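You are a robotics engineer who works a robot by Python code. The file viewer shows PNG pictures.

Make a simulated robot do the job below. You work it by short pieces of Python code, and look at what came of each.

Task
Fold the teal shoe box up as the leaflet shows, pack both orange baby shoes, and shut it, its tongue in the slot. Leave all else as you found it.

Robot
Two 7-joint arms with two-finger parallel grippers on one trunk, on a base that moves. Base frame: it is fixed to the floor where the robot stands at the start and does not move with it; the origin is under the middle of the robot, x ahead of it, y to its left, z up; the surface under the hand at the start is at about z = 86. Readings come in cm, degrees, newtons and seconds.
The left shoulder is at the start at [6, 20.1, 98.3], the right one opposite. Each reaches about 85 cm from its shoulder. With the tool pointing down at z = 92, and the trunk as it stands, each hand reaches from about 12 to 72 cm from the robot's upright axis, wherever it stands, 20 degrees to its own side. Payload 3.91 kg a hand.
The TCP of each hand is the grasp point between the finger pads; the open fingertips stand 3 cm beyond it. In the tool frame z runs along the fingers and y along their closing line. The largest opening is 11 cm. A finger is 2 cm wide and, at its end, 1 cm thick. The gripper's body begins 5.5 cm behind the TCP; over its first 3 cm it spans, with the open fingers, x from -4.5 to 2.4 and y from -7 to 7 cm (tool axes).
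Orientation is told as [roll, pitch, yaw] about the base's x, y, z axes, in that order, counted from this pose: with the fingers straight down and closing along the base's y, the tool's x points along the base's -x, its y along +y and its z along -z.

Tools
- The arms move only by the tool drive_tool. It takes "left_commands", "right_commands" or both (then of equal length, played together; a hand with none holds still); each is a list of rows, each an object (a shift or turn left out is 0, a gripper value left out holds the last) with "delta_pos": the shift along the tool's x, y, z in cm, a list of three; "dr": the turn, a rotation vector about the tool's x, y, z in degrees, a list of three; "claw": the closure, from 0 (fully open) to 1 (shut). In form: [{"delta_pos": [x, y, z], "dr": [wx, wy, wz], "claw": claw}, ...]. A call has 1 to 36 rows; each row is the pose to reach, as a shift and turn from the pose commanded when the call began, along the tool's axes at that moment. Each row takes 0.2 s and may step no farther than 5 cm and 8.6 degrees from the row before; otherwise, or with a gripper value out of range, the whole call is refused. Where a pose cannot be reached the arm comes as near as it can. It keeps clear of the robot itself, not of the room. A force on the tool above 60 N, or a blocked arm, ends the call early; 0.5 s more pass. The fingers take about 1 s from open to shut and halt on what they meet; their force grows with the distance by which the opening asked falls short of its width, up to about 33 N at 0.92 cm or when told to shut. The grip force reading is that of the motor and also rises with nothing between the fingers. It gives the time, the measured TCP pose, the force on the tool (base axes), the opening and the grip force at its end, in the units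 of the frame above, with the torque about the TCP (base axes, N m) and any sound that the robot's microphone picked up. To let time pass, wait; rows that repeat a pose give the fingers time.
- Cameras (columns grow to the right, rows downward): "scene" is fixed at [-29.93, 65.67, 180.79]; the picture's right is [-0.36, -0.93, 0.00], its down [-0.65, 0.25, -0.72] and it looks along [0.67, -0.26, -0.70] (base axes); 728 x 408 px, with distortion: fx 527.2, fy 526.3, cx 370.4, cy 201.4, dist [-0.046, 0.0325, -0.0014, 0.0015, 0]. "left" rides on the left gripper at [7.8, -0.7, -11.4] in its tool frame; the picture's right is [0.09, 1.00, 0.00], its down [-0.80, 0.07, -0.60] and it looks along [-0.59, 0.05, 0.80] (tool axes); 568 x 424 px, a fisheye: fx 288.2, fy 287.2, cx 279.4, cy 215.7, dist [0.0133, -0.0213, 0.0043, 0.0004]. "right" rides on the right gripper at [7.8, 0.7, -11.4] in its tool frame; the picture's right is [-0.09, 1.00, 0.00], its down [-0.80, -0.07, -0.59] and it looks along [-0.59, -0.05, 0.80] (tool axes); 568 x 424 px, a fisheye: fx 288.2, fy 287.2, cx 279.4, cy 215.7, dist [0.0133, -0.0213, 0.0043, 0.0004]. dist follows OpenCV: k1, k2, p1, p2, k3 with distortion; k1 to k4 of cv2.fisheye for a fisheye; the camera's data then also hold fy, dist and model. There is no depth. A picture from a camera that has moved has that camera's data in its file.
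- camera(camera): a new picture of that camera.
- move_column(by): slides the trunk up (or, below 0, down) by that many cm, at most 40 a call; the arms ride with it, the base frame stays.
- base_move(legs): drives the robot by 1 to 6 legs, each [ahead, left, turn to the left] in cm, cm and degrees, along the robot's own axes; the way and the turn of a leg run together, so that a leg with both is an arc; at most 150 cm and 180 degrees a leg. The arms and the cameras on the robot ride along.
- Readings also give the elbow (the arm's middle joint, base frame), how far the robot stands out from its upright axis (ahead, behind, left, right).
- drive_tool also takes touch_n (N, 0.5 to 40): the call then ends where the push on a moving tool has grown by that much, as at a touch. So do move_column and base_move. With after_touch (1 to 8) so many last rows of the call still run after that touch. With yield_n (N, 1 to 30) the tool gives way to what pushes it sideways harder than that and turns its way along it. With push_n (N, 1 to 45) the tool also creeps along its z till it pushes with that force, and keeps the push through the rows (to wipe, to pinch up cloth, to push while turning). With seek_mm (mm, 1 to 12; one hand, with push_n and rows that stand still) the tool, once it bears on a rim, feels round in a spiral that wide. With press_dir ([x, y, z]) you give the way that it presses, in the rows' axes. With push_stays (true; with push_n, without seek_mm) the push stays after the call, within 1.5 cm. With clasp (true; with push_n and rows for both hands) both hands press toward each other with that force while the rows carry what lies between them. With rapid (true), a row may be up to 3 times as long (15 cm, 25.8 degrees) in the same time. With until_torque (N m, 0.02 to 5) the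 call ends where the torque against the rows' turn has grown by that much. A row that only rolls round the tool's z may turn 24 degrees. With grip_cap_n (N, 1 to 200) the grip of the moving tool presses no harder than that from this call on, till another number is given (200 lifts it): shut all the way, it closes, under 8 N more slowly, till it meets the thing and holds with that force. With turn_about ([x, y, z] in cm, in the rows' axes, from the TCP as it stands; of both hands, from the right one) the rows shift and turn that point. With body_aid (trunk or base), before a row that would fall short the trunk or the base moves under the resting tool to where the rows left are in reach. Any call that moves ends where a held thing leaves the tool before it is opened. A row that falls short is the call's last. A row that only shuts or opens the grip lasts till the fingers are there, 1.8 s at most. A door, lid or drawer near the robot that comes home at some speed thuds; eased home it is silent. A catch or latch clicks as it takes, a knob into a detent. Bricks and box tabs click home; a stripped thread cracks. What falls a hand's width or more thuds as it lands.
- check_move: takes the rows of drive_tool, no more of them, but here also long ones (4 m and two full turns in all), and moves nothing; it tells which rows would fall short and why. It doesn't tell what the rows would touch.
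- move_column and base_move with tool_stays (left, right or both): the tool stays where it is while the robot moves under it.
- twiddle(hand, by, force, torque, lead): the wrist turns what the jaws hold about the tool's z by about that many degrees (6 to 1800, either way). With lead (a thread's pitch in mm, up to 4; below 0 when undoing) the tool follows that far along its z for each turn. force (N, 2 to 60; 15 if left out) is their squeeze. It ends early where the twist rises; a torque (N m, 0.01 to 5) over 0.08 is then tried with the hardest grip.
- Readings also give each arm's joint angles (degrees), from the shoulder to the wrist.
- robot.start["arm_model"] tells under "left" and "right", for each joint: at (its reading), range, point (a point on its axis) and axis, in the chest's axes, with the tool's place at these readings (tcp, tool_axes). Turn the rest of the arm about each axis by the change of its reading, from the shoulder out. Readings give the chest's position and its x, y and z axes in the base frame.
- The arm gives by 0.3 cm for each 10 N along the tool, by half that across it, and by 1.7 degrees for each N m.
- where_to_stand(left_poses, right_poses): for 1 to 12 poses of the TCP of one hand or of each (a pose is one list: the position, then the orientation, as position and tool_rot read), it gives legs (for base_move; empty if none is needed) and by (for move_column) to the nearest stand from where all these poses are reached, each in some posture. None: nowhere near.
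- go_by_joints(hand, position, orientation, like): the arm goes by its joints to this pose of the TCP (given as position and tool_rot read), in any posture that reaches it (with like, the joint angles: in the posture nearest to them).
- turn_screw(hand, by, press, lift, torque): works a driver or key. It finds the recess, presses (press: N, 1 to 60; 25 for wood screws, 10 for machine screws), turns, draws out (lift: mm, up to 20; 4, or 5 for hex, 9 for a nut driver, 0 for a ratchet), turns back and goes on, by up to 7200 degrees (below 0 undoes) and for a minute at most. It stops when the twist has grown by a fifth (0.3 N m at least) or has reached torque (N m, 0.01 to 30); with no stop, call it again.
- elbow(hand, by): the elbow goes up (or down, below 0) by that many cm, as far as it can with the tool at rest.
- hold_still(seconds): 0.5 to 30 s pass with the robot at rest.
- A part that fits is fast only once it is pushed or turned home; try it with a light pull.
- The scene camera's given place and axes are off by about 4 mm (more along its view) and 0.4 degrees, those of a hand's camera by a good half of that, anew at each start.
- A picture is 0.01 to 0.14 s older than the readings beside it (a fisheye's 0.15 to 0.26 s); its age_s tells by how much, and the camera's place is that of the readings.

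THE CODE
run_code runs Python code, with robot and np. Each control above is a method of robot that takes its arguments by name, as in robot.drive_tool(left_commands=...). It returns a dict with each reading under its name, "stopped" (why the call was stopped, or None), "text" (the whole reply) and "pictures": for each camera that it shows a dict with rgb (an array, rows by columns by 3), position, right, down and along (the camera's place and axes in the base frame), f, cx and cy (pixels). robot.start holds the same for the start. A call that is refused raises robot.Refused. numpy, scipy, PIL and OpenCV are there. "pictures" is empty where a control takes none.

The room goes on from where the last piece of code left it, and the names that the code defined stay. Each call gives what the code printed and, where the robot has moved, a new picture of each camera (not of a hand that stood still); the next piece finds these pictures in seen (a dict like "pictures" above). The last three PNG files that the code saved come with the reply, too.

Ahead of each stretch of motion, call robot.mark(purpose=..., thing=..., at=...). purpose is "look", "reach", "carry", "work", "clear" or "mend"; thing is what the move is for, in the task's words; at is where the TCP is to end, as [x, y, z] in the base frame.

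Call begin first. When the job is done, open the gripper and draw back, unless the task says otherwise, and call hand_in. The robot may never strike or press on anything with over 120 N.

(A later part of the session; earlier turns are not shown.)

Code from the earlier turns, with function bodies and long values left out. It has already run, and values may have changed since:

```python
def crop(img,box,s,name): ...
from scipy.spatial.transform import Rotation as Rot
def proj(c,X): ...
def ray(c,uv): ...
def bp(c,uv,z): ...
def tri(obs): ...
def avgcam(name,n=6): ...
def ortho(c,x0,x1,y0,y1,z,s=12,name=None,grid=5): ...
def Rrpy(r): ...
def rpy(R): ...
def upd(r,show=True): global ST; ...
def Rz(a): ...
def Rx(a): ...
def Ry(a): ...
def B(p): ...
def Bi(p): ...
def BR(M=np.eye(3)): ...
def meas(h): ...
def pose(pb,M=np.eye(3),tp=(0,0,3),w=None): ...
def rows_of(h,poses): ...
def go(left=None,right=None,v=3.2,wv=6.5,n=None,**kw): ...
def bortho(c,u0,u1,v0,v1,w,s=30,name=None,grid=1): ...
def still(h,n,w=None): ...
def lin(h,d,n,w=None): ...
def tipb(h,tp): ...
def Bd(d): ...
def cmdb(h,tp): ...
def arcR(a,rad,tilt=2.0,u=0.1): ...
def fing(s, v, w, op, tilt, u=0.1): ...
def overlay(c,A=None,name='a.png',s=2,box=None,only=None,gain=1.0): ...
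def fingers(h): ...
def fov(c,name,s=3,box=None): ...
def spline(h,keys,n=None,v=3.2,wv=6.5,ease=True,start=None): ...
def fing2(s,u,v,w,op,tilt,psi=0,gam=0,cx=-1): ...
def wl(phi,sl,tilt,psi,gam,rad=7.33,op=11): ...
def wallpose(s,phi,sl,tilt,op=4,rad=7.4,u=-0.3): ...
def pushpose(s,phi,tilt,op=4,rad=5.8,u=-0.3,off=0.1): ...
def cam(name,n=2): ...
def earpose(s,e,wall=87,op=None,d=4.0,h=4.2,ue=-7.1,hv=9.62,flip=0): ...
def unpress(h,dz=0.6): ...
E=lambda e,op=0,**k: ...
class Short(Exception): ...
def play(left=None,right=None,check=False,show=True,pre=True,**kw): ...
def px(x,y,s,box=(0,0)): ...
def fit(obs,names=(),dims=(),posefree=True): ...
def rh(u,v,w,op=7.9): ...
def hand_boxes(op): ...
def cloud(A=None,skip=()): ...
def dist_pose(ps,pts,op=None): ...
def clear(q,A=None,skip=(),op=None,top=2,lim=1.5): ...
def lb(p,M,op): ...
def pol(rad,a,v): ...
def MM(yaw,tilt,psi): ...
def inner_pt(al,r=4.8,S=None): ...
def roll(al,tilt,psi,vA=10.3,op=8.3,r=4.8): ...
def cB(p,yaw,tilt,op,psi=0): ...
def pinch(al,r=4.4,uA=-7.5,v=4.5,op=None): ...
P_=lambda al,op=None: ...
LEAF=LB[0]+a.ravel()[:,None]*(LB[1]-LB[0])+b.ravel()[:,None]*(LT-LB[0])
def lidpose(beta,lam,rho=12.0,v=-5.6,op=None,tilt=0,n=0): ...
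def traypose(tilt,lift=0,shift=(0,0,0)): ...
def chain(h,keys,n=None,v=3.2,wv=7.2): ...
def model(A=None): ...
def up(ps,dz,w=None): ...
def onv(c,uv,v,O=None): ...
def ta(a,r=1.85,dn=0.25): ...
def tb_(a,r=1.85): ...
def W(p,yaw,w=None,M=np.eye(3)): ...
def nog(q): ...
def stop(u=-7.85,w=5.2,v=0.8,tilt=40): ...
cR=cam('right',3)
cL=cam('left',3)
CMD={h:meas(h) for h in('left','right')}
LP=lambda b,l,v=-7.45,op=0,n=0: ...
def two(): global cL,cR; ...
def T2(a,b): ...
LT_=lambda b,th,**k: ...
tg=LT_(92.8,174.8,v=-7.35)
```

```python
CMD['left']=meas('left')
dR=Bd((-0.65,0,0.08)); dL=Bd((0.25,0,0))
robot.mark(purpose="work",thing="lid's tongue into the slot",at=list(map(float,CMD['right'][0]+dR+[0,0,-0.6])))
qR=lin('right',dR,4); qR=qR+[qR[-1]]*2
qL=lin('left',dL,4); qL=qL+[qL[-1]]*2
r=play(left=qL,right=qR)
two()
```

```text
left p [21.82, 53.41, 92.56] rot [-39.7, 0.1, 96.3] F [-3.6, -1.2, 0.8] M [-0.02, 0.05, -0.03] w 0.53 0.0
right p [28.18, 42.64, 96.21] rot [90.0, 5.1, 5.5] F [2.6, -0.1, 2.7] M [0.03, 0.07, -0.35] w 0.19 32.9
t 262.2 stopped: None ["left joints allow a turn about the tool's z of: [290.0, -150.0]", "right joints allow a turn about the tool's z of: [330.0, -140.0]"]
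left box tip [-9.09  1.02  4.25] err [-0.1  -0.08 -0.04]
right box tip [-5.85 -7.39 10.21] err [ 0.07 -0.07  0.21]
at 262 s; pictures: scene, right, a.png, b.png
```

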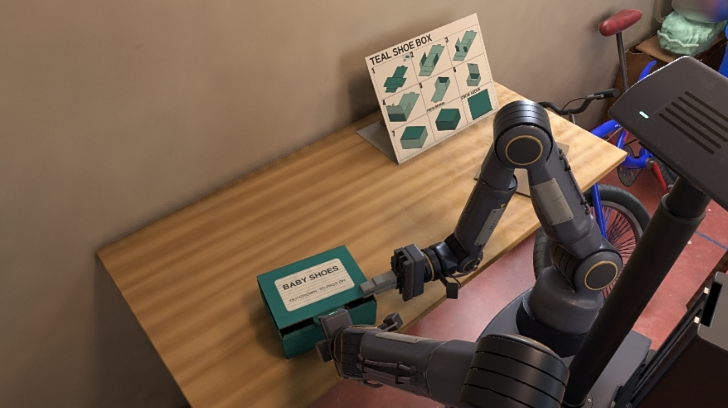

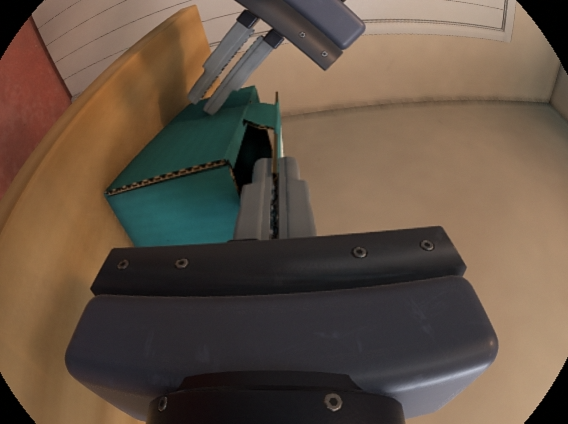

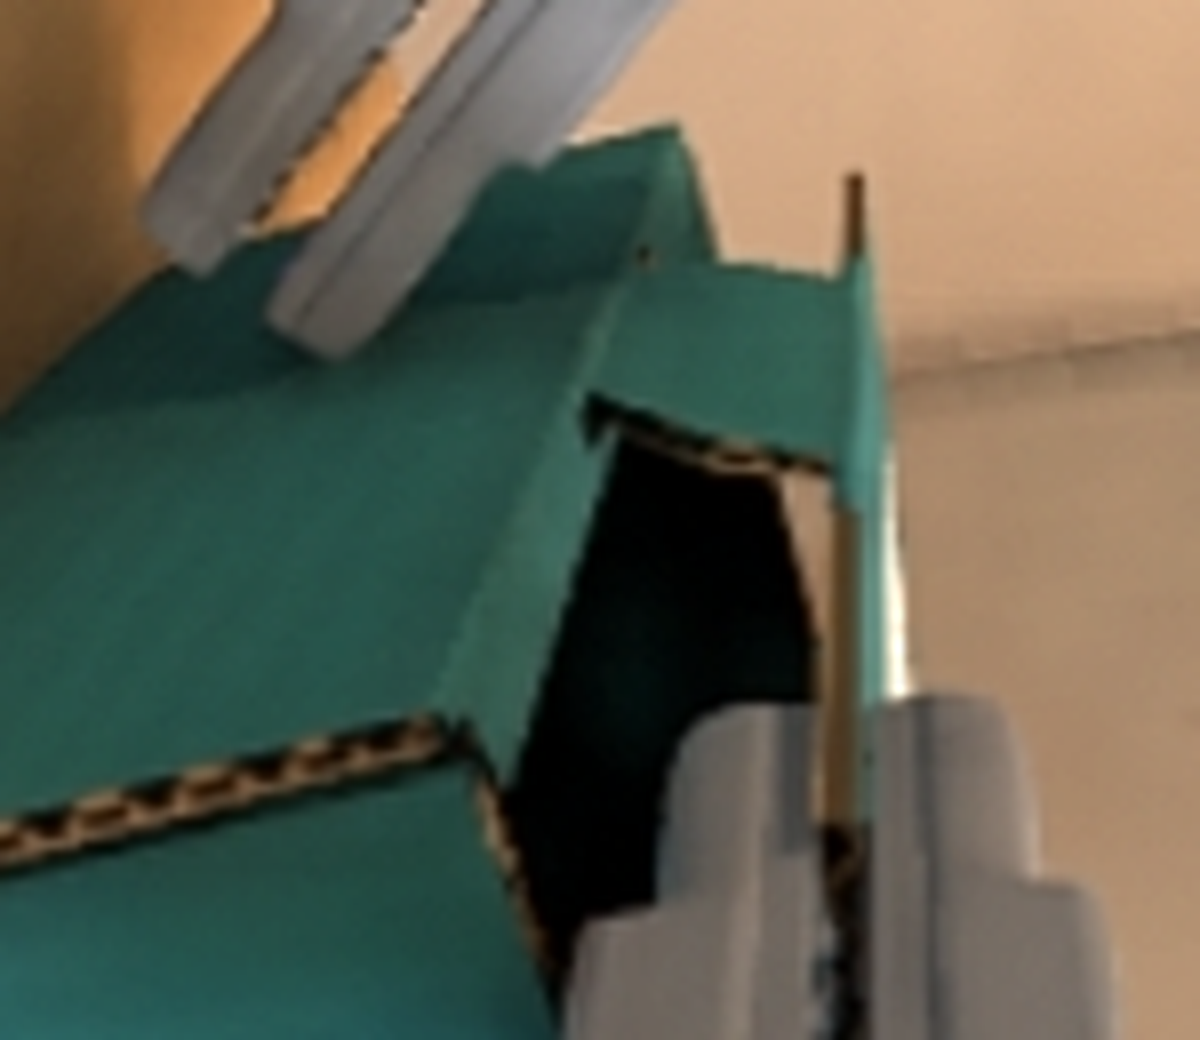

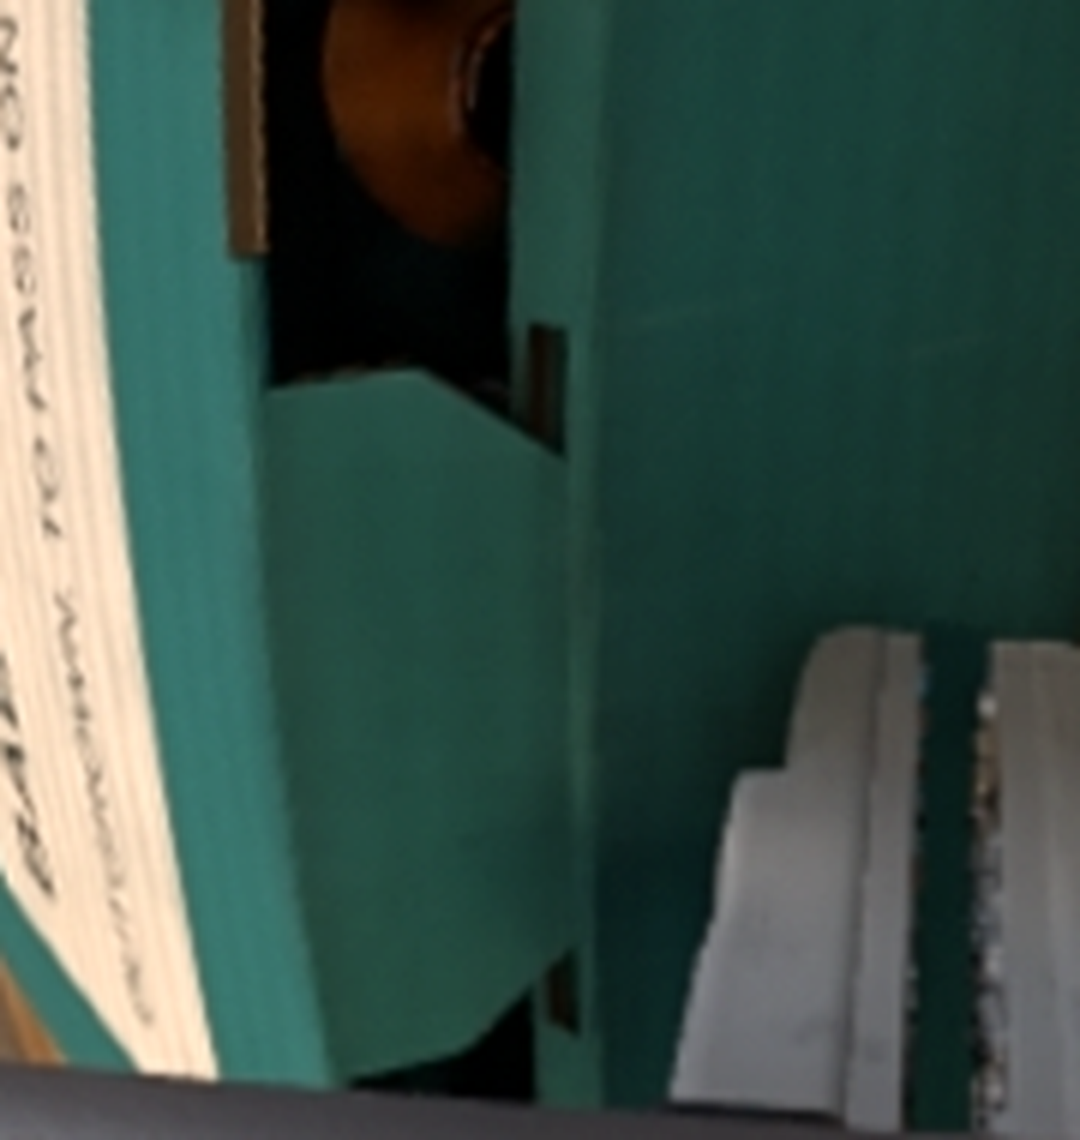

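```python
print('root near'); a=T2((835,458),(270,388))
print('root far'); b=T2((840,275),(333,1085))
print('shoulder near'); c=T2((705,440),(418,372))
print('shoulder far'); d=T2((735,263),(466,1052))
print('at rim near'); e=T2((592,392),(566,462))
print('at rim far'); f=T2((637,268),(574,950))
print('slot far front'); T2((645,245),(580,1035))
print('slot near front'); T2((583,425),(568,325))
crop((cR['rgb']*1.6).clip(0,255).astype(np.uint8),(90,60,330,260),5,'a.png')
crop((cL['rgb']*1.5).clip(0,255).astype(np.uint8),(0,0,568,424),2,'b.png')
crop((cL['rgb']*2.2).clip(0,255).astype(np.uint8),(190,90,240,140),20,'c.png')
```

```text
root near
[-7.24 -3.27 10.37] [array([0.7, 0.2]), array([1.1, 0. ])]
root far
[-7.11  3.09 10.39] [array([1.5, 0.6]), array([ 2.6, -0.1])]
shoulder near
[-7.59 -3.21  9.32] [array([0.7, 0.3]), array([1.2, 0. ])]
shoulder far
[-7.47  3.15  9.23] [array([0.8, 0.4]), array([ 1.4, -0. ])]
at rim near
[-7.96 -2.35  8.29] [array([0.2, 0.1]), array([0.3, 0. ])]
at rim far
[-7.86  2.28  8.26] [array([0.4, 0.2]), array([0.6, 0. ])]
slot far front
[-7.87  3.25  8.25] [array([0.3, 0.2]), array([0.6, 0. ])]
slot near front
[-8.03 -3.47  8.34] [array([ 0., -0.]), array([0., 0.])]
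at 262 s; pictures: a.png, b.png, c.png
```

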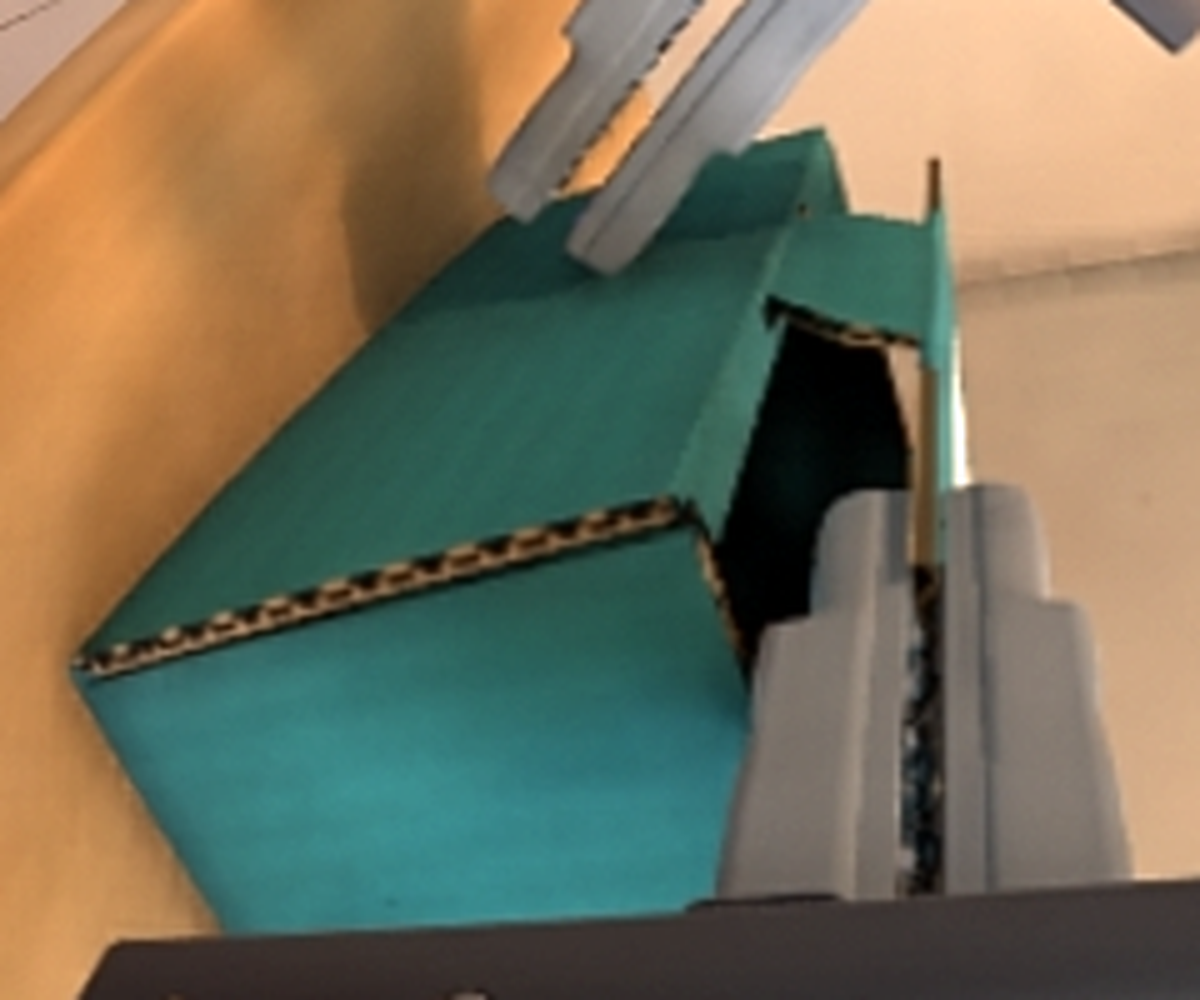

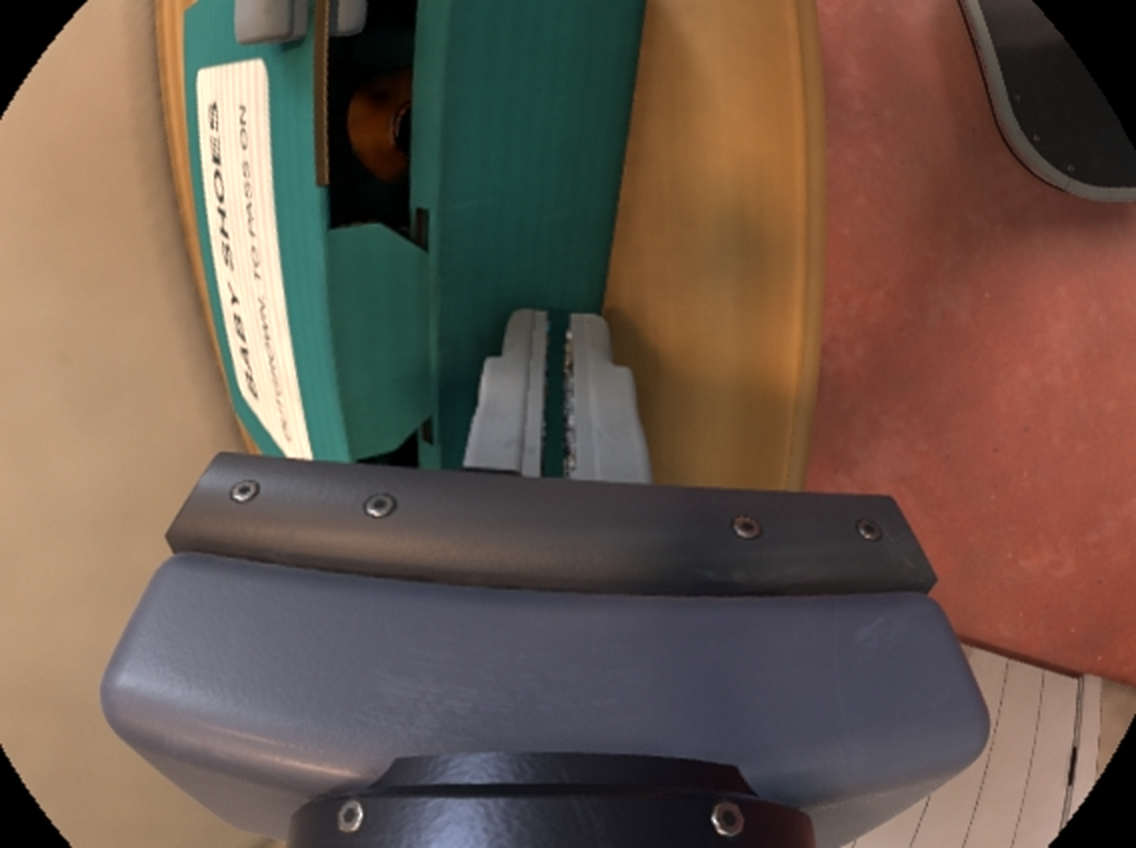

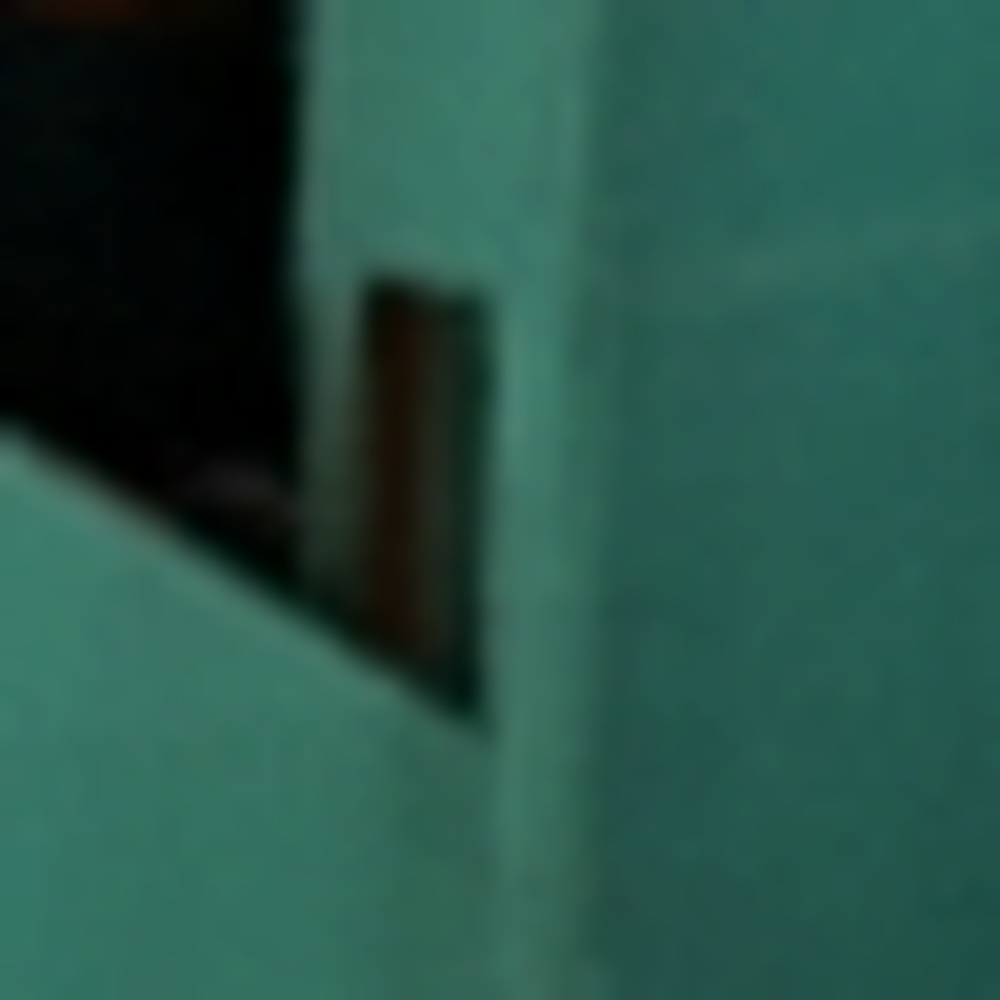

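```python
p0,R0=CMD['right']
R1=Rot.from_euler('z',0.7,degrees=True).as_matrix()@R0
path=[(-0.2,0.05),(-0.4,0.05),(-0.52,-0.05),(-0.58,-0.2),(-0.6,-0.35),(-0.6,-0.5),(-0.6,-0.55),(-0.6,-0.55)]
qR=[(p0+Bd((a,0,b)),R1 if i else R0,None) for i,(a,b) in enumerate(path)]
robot.mark(purpose="work",thing="lid's tongue into the slot",at=list(map(float,qR[-1][0])))
r=play(right=qR,touch_n=18)
two()
```

```text
left p [21.78, 53.46, 92.53] rot [-39.8, 0.0, 96.4] F [-0.6, -0.8, 0.4] M [-0.01, 0.05, 0.0] w 0.54 0.0
right p [27.58, 42.61, 96.12] rot [90.2, 5.0, 5.9] F [0.9, 0.2, 4.1] M [-0.14, 0.08, -0.17] w 0.19 32.8
t 264.3 stopped: stopped in row 8 (right hand): the force on the tool changed by as much as was asked; the commanded pose now lies on the row's line, as far along as the tool got ["right joints allow a turn about the tool's z of: [330.0, -140.0]", "stopped in row 8 (right hand): the force on the tool changed by as much as was asked; the commanded pose now lies on the row's line, as far along as the tool got"]
right box tip [-6.47 -7.35 10.13] err [ 0.06 -0.03  0.67]
at 264 s; pictures: scene, right, a.png, b.png
```

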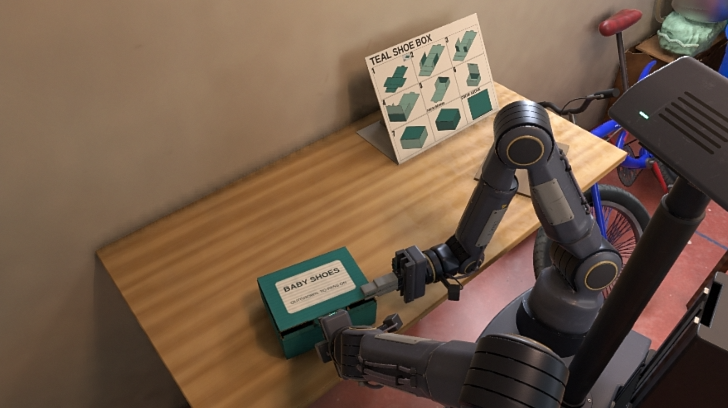

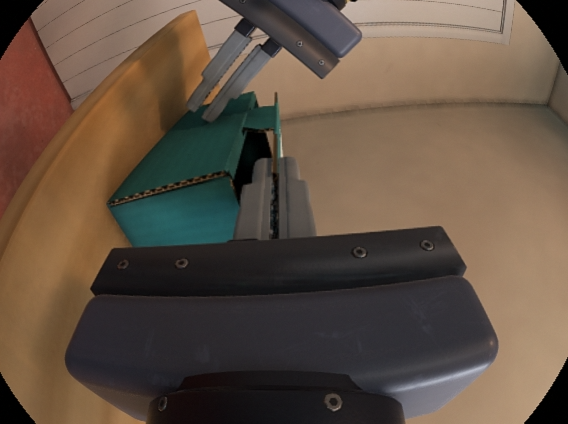

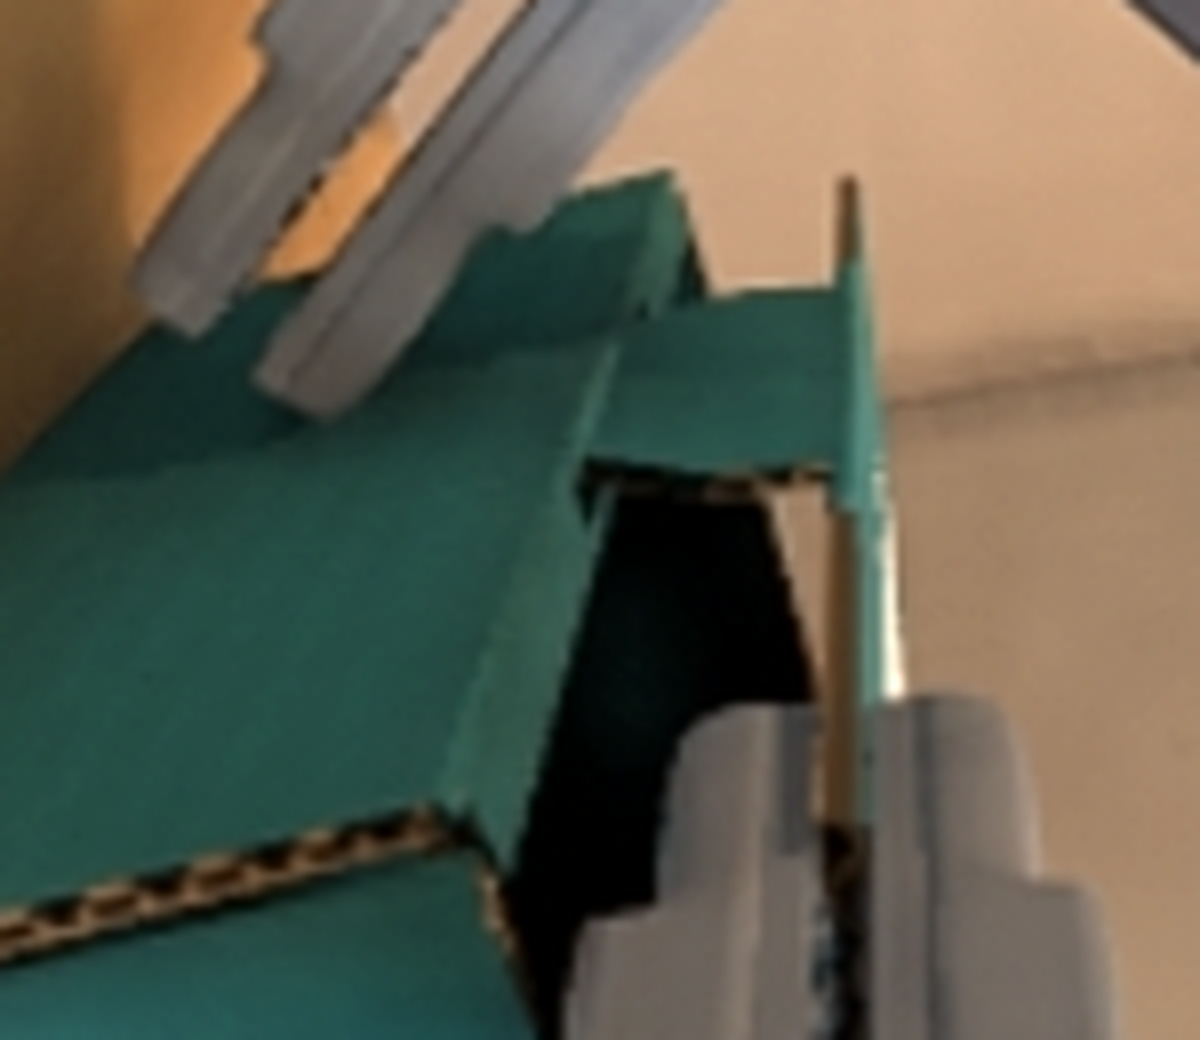

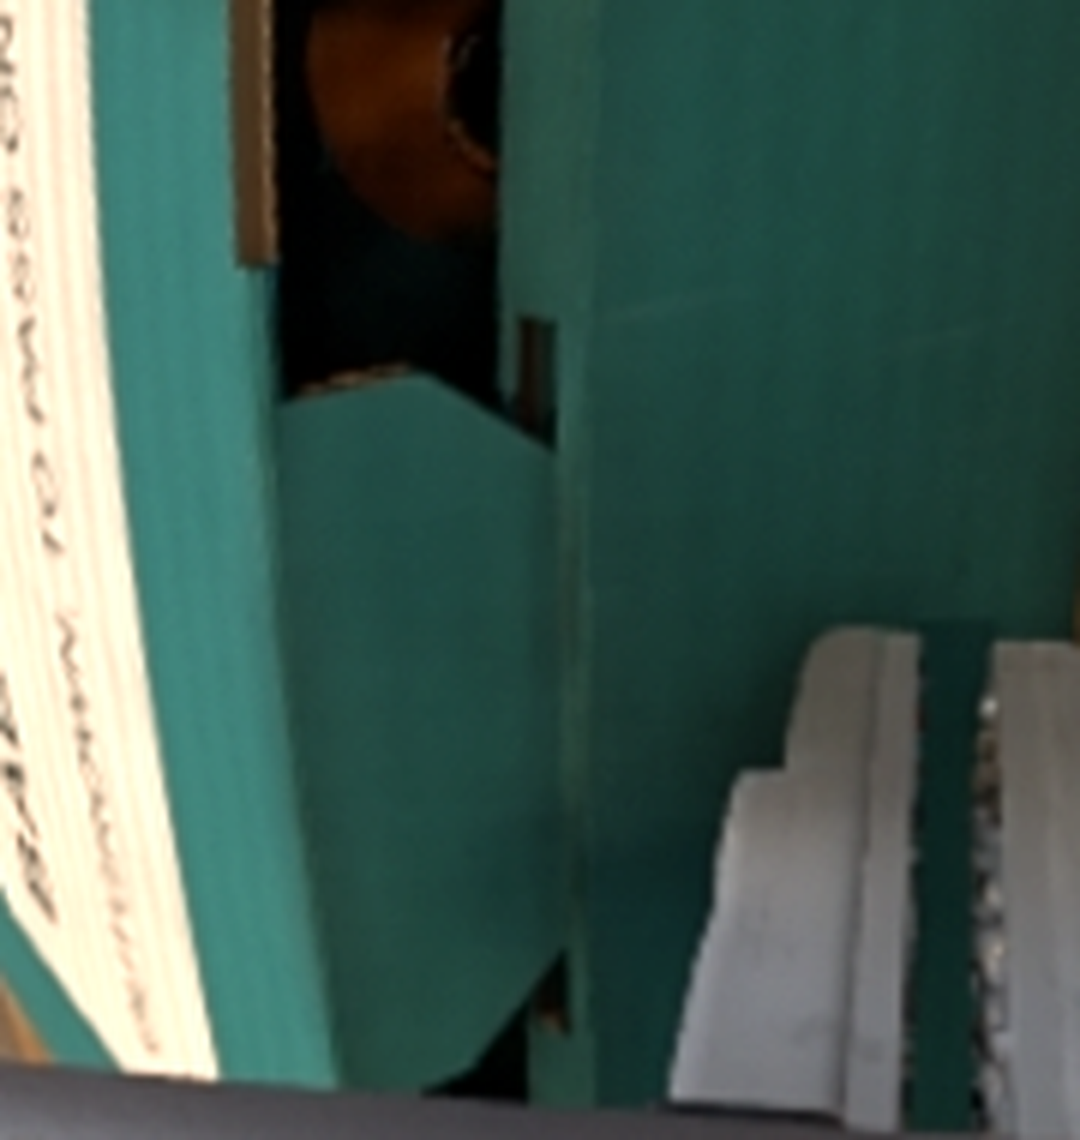

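```python
CMD['left']=meas('left')
def top(u,v,w,tilt=0): return pose((u,v,w),Ry(-tilt)@Rz(90),w=0.5)
keys=[top(-10.4,1,7.5,34),top(-9.6,1,12.4,22),top(-3,1,13.6,8),top(3.8,1,11.6,0),top(4.7,1,9.7,0)]
qL=spline('left',keys,v=2.6)
n=len(qL); print(n)
qR=lin('right',(0,0,-0.18),2); qR=qR+[qR[-1]]*(n-2)
for q in qL: print(Bi(q[0]+q[1]@np.array([0,-1.25,3])),Bi(q[0]+q[1]@np.array([0,-2,1.2])),Bi(q[0]+q[1]@np.array([0,-7,-5.5])))
play(left=qL,right=qR,check=True)
```

```text
14
[-8.65  1.05  5.9 ] [-9.18  1.05  7.78] [-9.43  1.05 16.13]
[-9.32  1.    7.83] [-9.73  1.    9.74] [-9.45  1.   18.09]
[-9.29  1.   10.  ] [-9.55  1.   11.93] [-8.61  1.   20.24]
[-8.84  1.   12.14] [-8.93  1.   14.09] [-7.24  1.   22.27]
[-8.09  1.   13.06] [-8.02  1.   15.01] [-5.65  1.   23.03]
[-6.37  1.   13.48] [-6.14  1.   15.42] [-3.15  1.   23.22]
[-4.05  1.   13.73] [-3.67  1.   15.65] [-0.12  1.   23.21]
[-1.79  1.   13.78] [-1.3   1.   15.66] [ 2.72  1.   23.  ]
[ 0.37  1.   13.49] [ 0.97  1.   15.35] [ 5.38  1.   22.45]
[ 2.6   1.   12.87] [ 3.28  1.   14.69] [ 8.05  1.   21.56]
[ 4.47  1.   12.  ] [ 5.22  1.   13.81] [10.19  1.   20.52]
[ 5.48  1.   11.  ] [ 6.23  1.   12.8 ] [11.23  1.   19.5 ]
[5.86 1.   9.98] [ 6.61  1.   11.78] [11.61  1.   18.48]
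[5.95 1.   9.7 ] [ 6.7  1.  11.5] [11.7  1.  18.2]
every row is in reach
at 264 s; pictures: scene
```

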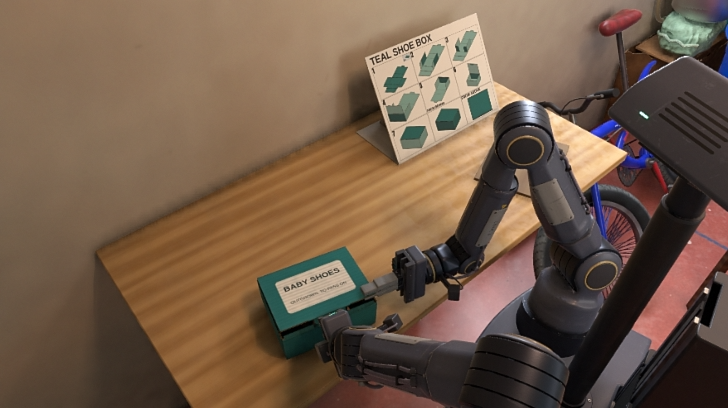

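```python
keys=[top(-11.0,1,7.5,34),top(-10.3,1,12.5,22),top(-3,1,13.6,8),top(3.8,1,11.6,0),top(4.7,1,9.7,0)]
qL=spline('left',keys,v=2.6); n=len(qL)
qR=lin('right',(0,0,-0.18),1); qR=qR+[qR[-1]]*(n-1)
robot.mark(purpose="reach",thing="shoe box lid",at=list(map(float,keys[-1][0]-[0,0,0.9])))
r=play(left=qL,right=qR)
cR=cam('right',3);cL=cam('left',3)
crop((cR['rgb']*1.4).clip(0,255).astype(np.uint8),(170,70,320,200),8,'a.png')
crop((cL['rgb']*1.3).clip(0,255).astype(np.uint8),(0,0,568,424),2,'b.png')
```

```text
left p [37.51, 55.1, 98.68] rot [0.0, 0.2, 96.5] F [0.0, 0.3, 0.1] M [-0.01, -0.01, -0.03] w 0.54 0.1
right p [27.62, 42.61, 96.09] rot [90.5, 4.8, 6.2] F [2.8, -0.6, 5.8] M [-0.11, 0.02, 0.01] w 0.19 32.6
t 267.7 stopped: None ["left joints allow a turn about the tool's z of: [280.0, -90.0]", "right joints allow a turn about the tool's z of: [330.0, -130.0]"]
left box tip [4.77 0.94 9.68] err [ 0.08 -0.04 -0.02]
right box tip [-6.44 -7.35 10.12] err [0.04 0.   0.15]
at 268 s; pictures: scene, left, a.png, b.png
```

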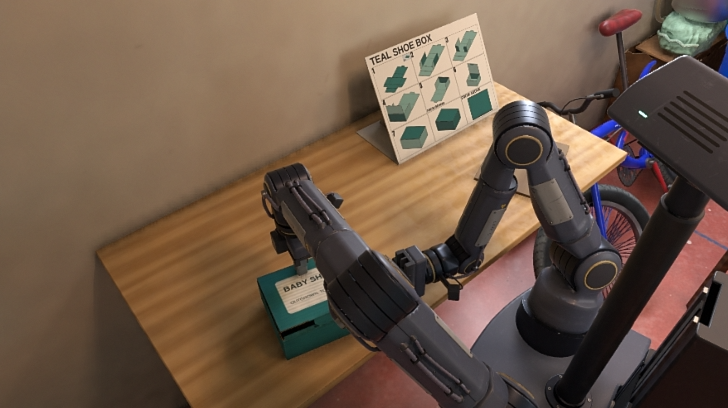

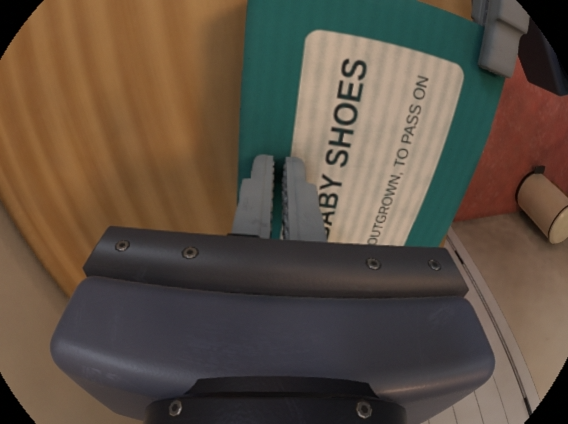

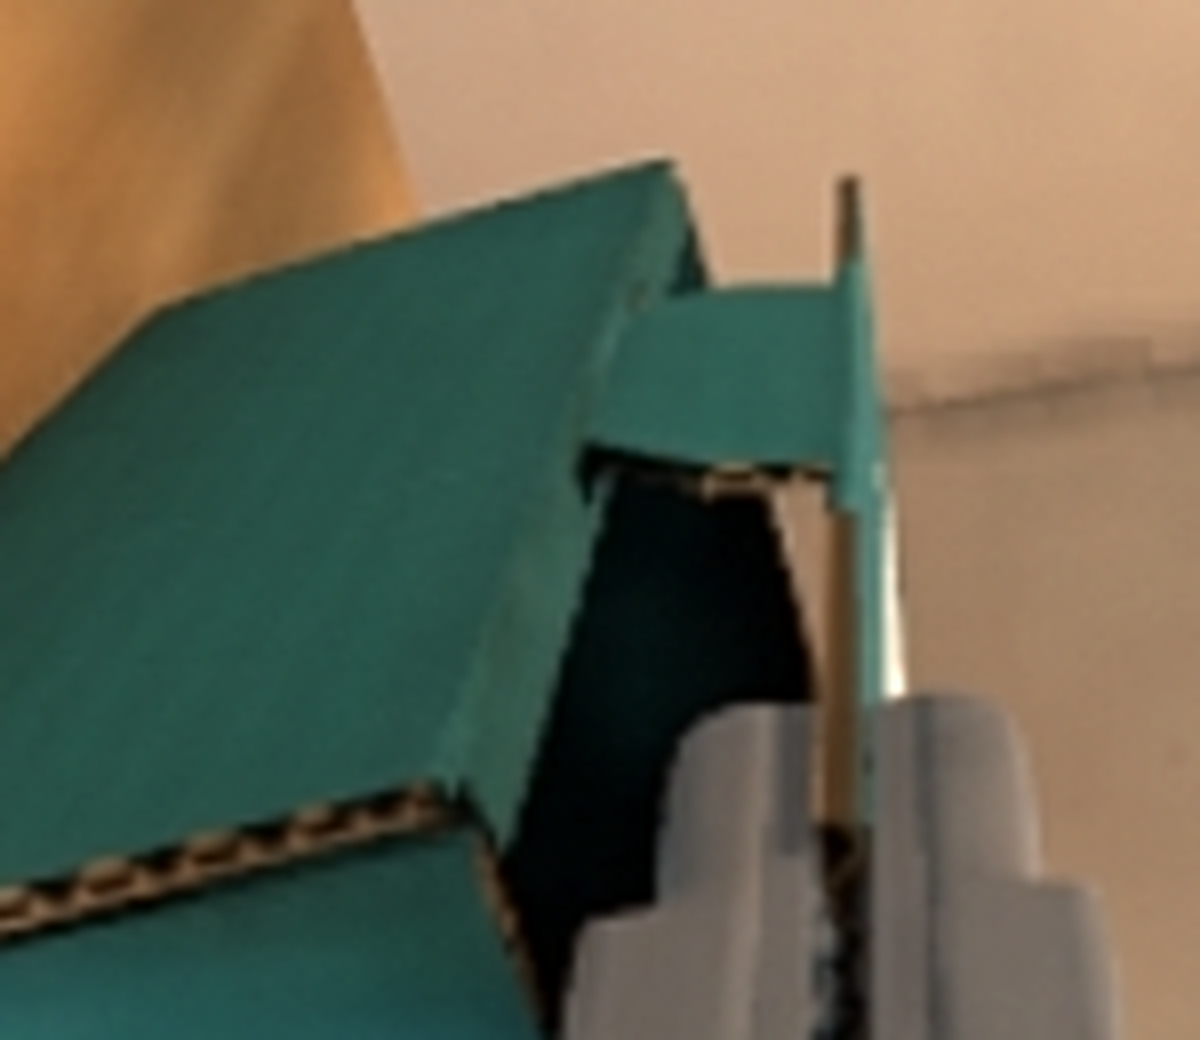

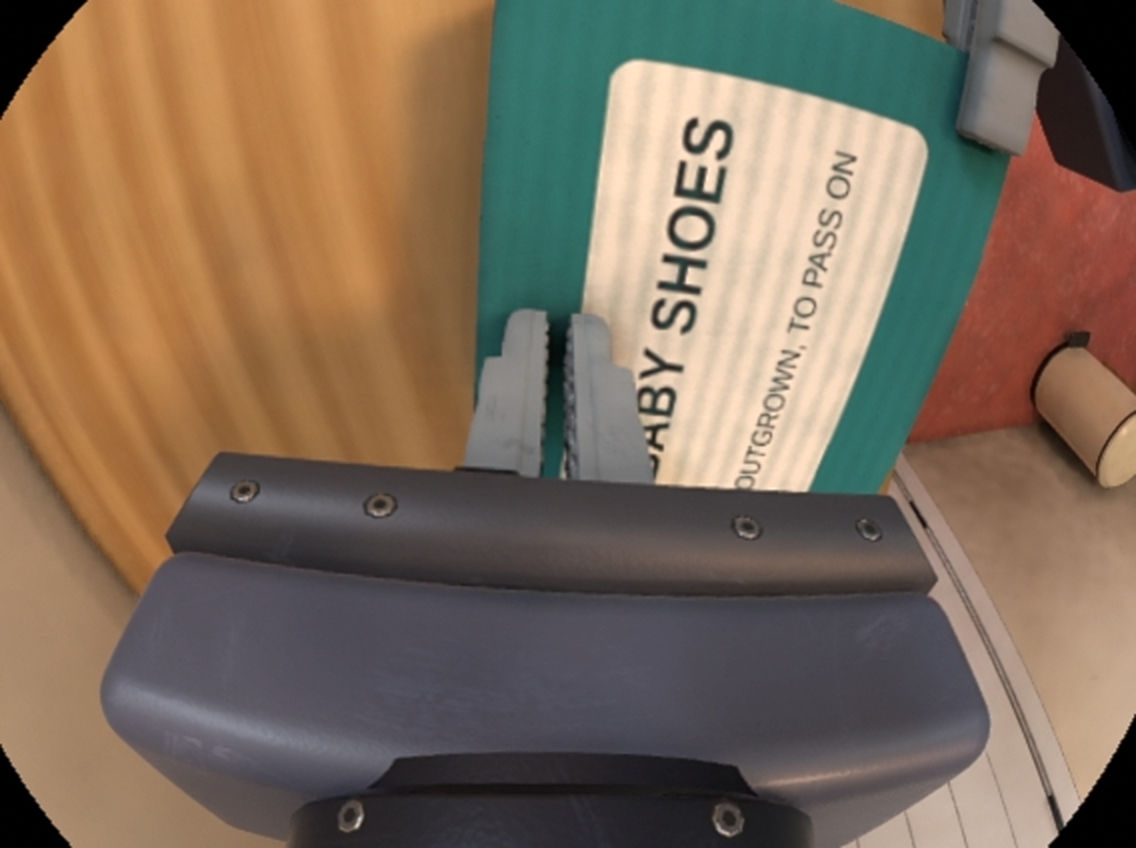

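```python
robot.mark(purpose="work",thing="hold the shoe box lid down",at=list(map(float,CMD['left'][0]+[-0.15,0,-0.9])))
q=lin('left',Bd((-0.15,0,-0.4)),2); q=q+[q[-1]]*4
r=play(left=q,push_n=15,push_stays=True)
print(r['text'])
cR=cam('right',3)
crop((cR['rgb']*1.4).clip(0,255).astype(np.uint8),(170,70,320,200),8,'a.png')
```

```text
left p [37.31, 55.15, 97.78] rot [-0.1, 0.0, 96.4] F [2.6, -0.6, 15.0] M [-0.05, 0.12, -0.05] w 0.5 0.0
right p [27.65, 42.58, 96.32] rot [90.6, 5.9, 5.9] F [3.3, 1.2, 6.8] M [-0.21, 0.66, -0.06] w 0.25 32.8
t 269.0 stopped: None ["left joints allow a turn about the tool's z of: [280.0, -90.0]"]
left box tip [4.58 1.02 8.78] err [ 0.02  0.03 -0.52]
time_s: 269.0
left_position: [37.31, 55.15, 97.78]
left_tool_rot: [-0.1, 0.0, 96.4]
left_wrist_force: [2.6, -0.6, 15.0]
left_mean force: [2.95, -0.22, 12.49]
left_still pressing with: 15
left_moment: [-0.05, 0.12, -0.05]
left_grip_width: 0.5
left_grip_force: 0.0
left_joint angles: [-4.8, 33.5, 15.2, 78.7, -28.3, 76.9, 89.5]
left_elbow: [7.17, 51.24, 125.16]
right_position: [27.65, 42.58, 96.32]
right_tool_rot: [90.6, 5.9, 5.9]
right_wrist_force: [3.3, 1.2, 6.8]
right_mean force: [2.38, 1.61, 6.14]
right_moment: [-0.21, 0.66, -0.06]
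right_grip_width: 0.25
right_grip_force: 32.8
right_joint angles: [-45.0, 44.9, -21.4, 135.9, 145.4, 79.9, -80.1]
right_elbow: [28.18, 16.24, 126.74]
left joints allow a turn about the tool's z of: [280.0, -90.0]
trunk travel left (down, up): [-42.8, 16.2]
robot x, y, heading: [1.97, 14.02, 33.1]
stands out: [58.1, 28.7, 35.9, 29.9]
chest position: [2.25, 14.12, 98.39]
chest axes: [[0.8347, 0.5508, -0.0014], [-0.5508, 0.8347, 0.0], [0.0012, 0.0008, 1.0]]
at 269 s; pictures: scene, left, a.png
```

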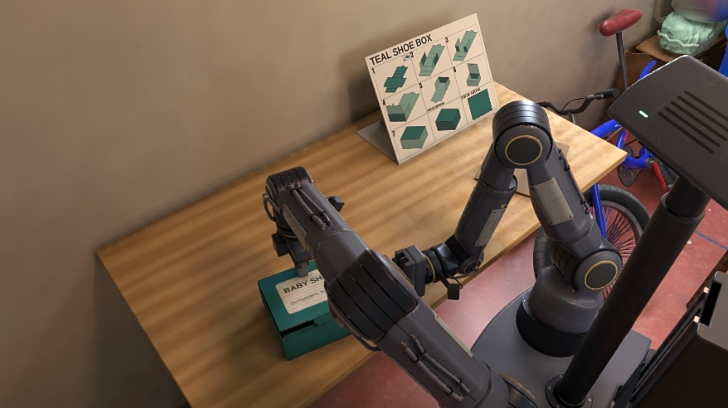

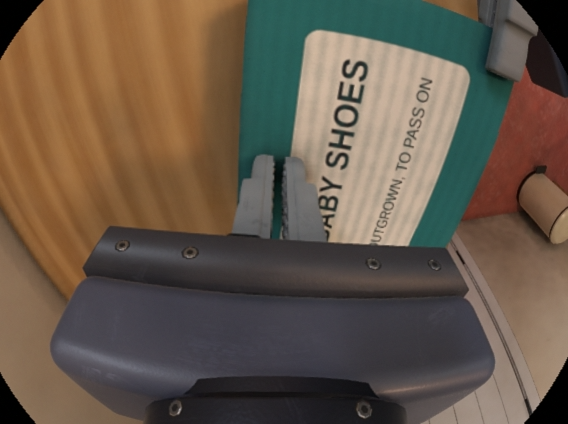

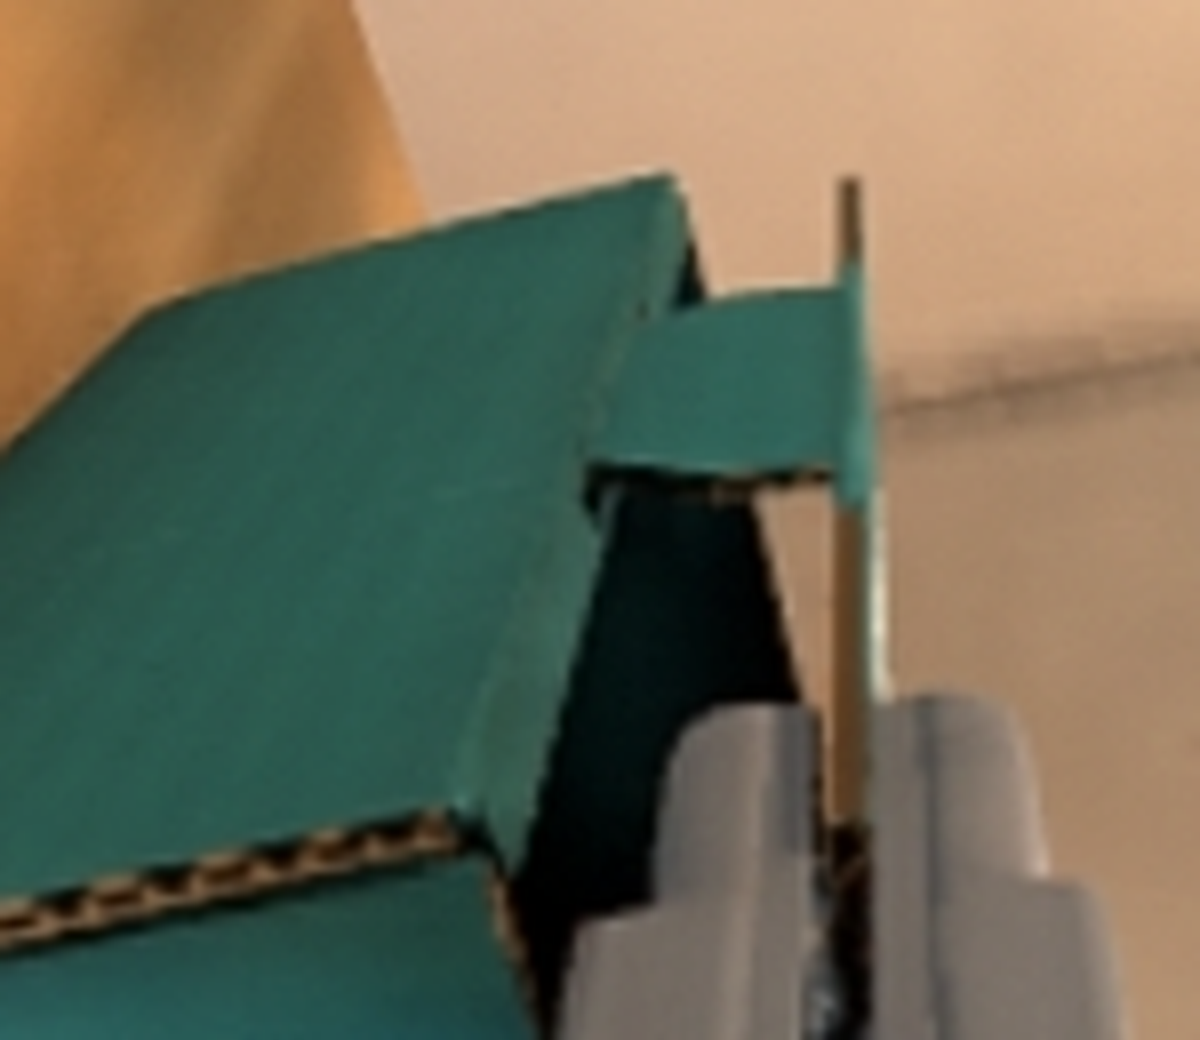

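```python
p0,R0=CMD['right']; t0=cmdb('right',(0,0,3)); print(t0)
def rp(u,v,w,op): return (p0+Bd(np.array((u,v,w))-t0),R0,op)
path=[(t0[0],t0[1],t0[2]),(-6.4,-7.45,10.33),(-6.15,-7.7,10.38),(-5.9,-8.0,10.3),(-5.75,-8.3,10.05),(-5.7,-8.6,9.8),(-5.7,-9.0,9.7),(-5.7,-9.4,9.68),(-5.7,-9.8,9.66),(-5.7,-10.3,9.66),(-5.7,-11.0,9.66),(-5.7,-11.5,9.7),(-5.7,-11.6,9.7)]
qR=[rp(*p,0.75) for p in path]
robot.mark(purpose="clear",thing="shoe box lid",at=list(map(float,qR[-1][0])))
r=play(right=qR)
print([l for l in r['text'].split('\n') if 'heard' in l or 'pressing' in l])
cR=cam('right',3)
crop((cR['rgb']*1.4).clip(0,255).astype(np.uint8),(110,40,340,240),5,'a.png')
```

```text
[-6.47 -7.35  9.95]
left p [37.31, 55.14, 97.78] rot [0.0, 0.0, 96.4] F [1.9, -0.2, 14.2] M [-0.01, 0.12, 0.0] w 0.51 0.0
right p [28.94, 38.66, 95.78] rot [90.7, 4.9, 6.1] F [0.0, 0.5, -0.4] M [0.01, 0.05, -0.02] w 0.77 0.1
t 273.8 stopped: None ["right joints allow a turn about the tool's z of: [330.0, -140.0]"]
right box tip [ -5.56 -11.43   9.82] err [0.12 0.19 0.09]
['left_still pressing with: 15']
at 274 s; pictures: scene, right, a.png
```

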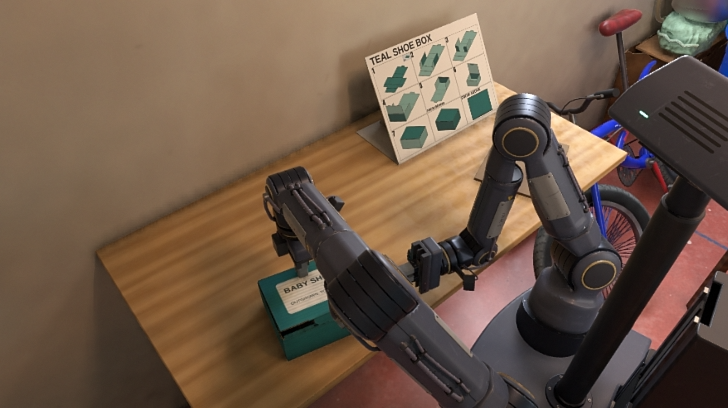

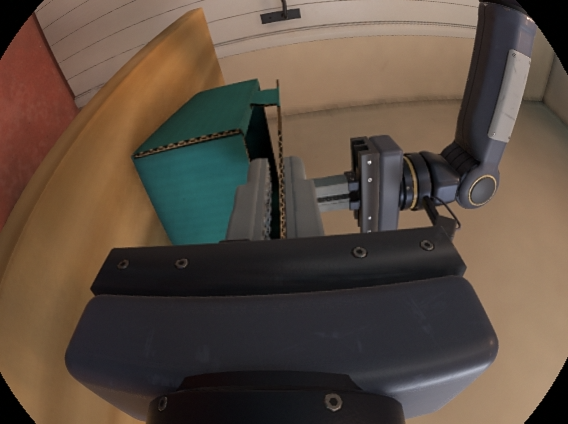

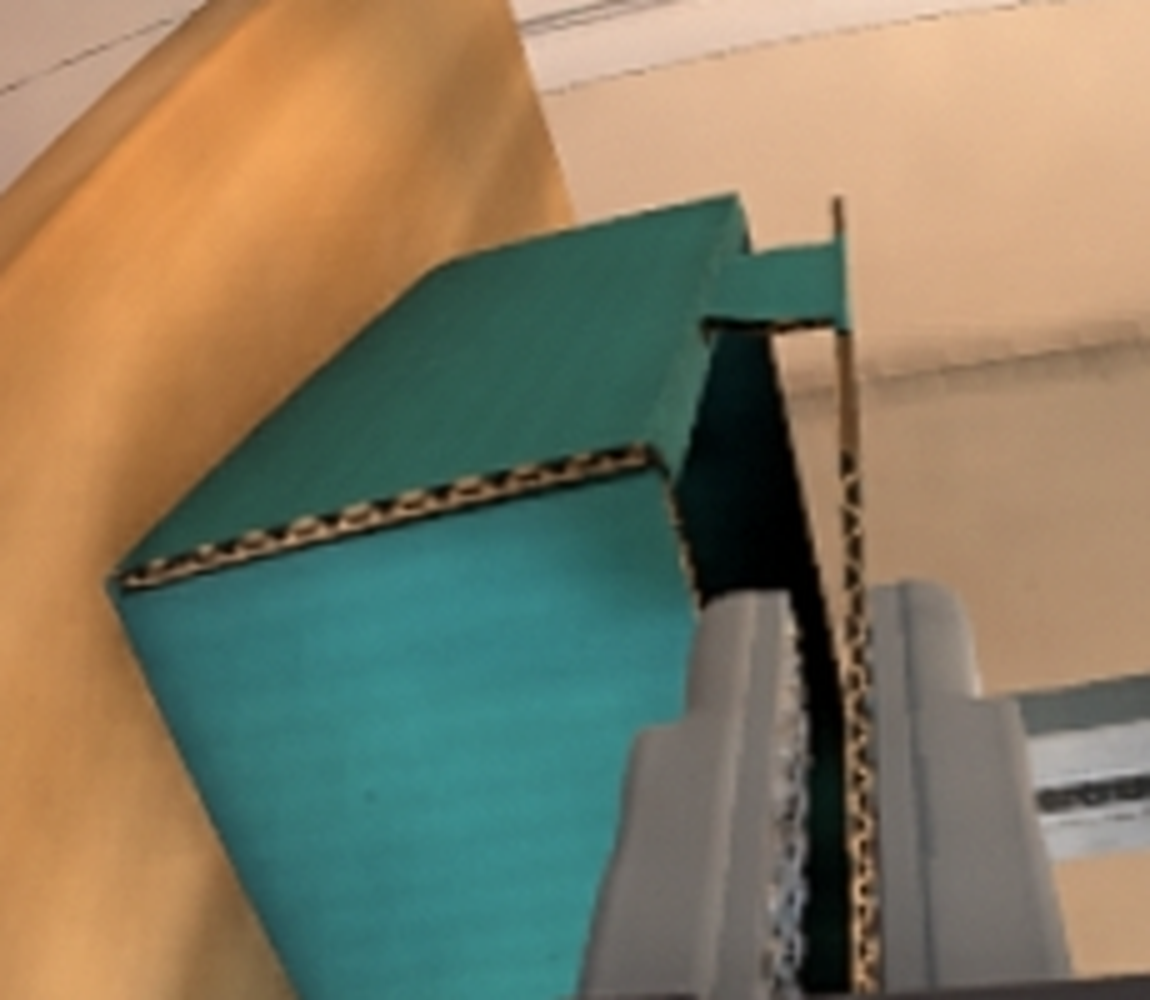

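```python
print(type(LEAF), getattr(LEAF,'shape',None))
import os,glob
print(sorted(glob.glob('*.png')))
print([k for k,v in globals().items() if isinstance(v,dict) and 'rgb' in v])
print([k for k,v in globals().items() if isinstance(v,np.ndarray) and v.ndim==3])
from PIL import Image
L=LEAF['rgb'] if isinstance(LEAF,dict) else LEAF
Image.fromarray(np.asarray(L).astype(np.uint8)).save('a.png')
s=robot.start['pictures']['scene']['rgb']
crop(s,(130,180,460,408),4,'b.png')
```

```text
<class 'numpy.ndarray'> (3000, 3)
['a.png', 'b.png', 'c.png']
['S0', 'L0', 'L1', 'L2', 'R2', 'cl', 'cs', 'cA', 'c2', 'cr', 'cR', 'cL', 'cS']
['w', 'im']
at 274 s; pictures: b.png
```

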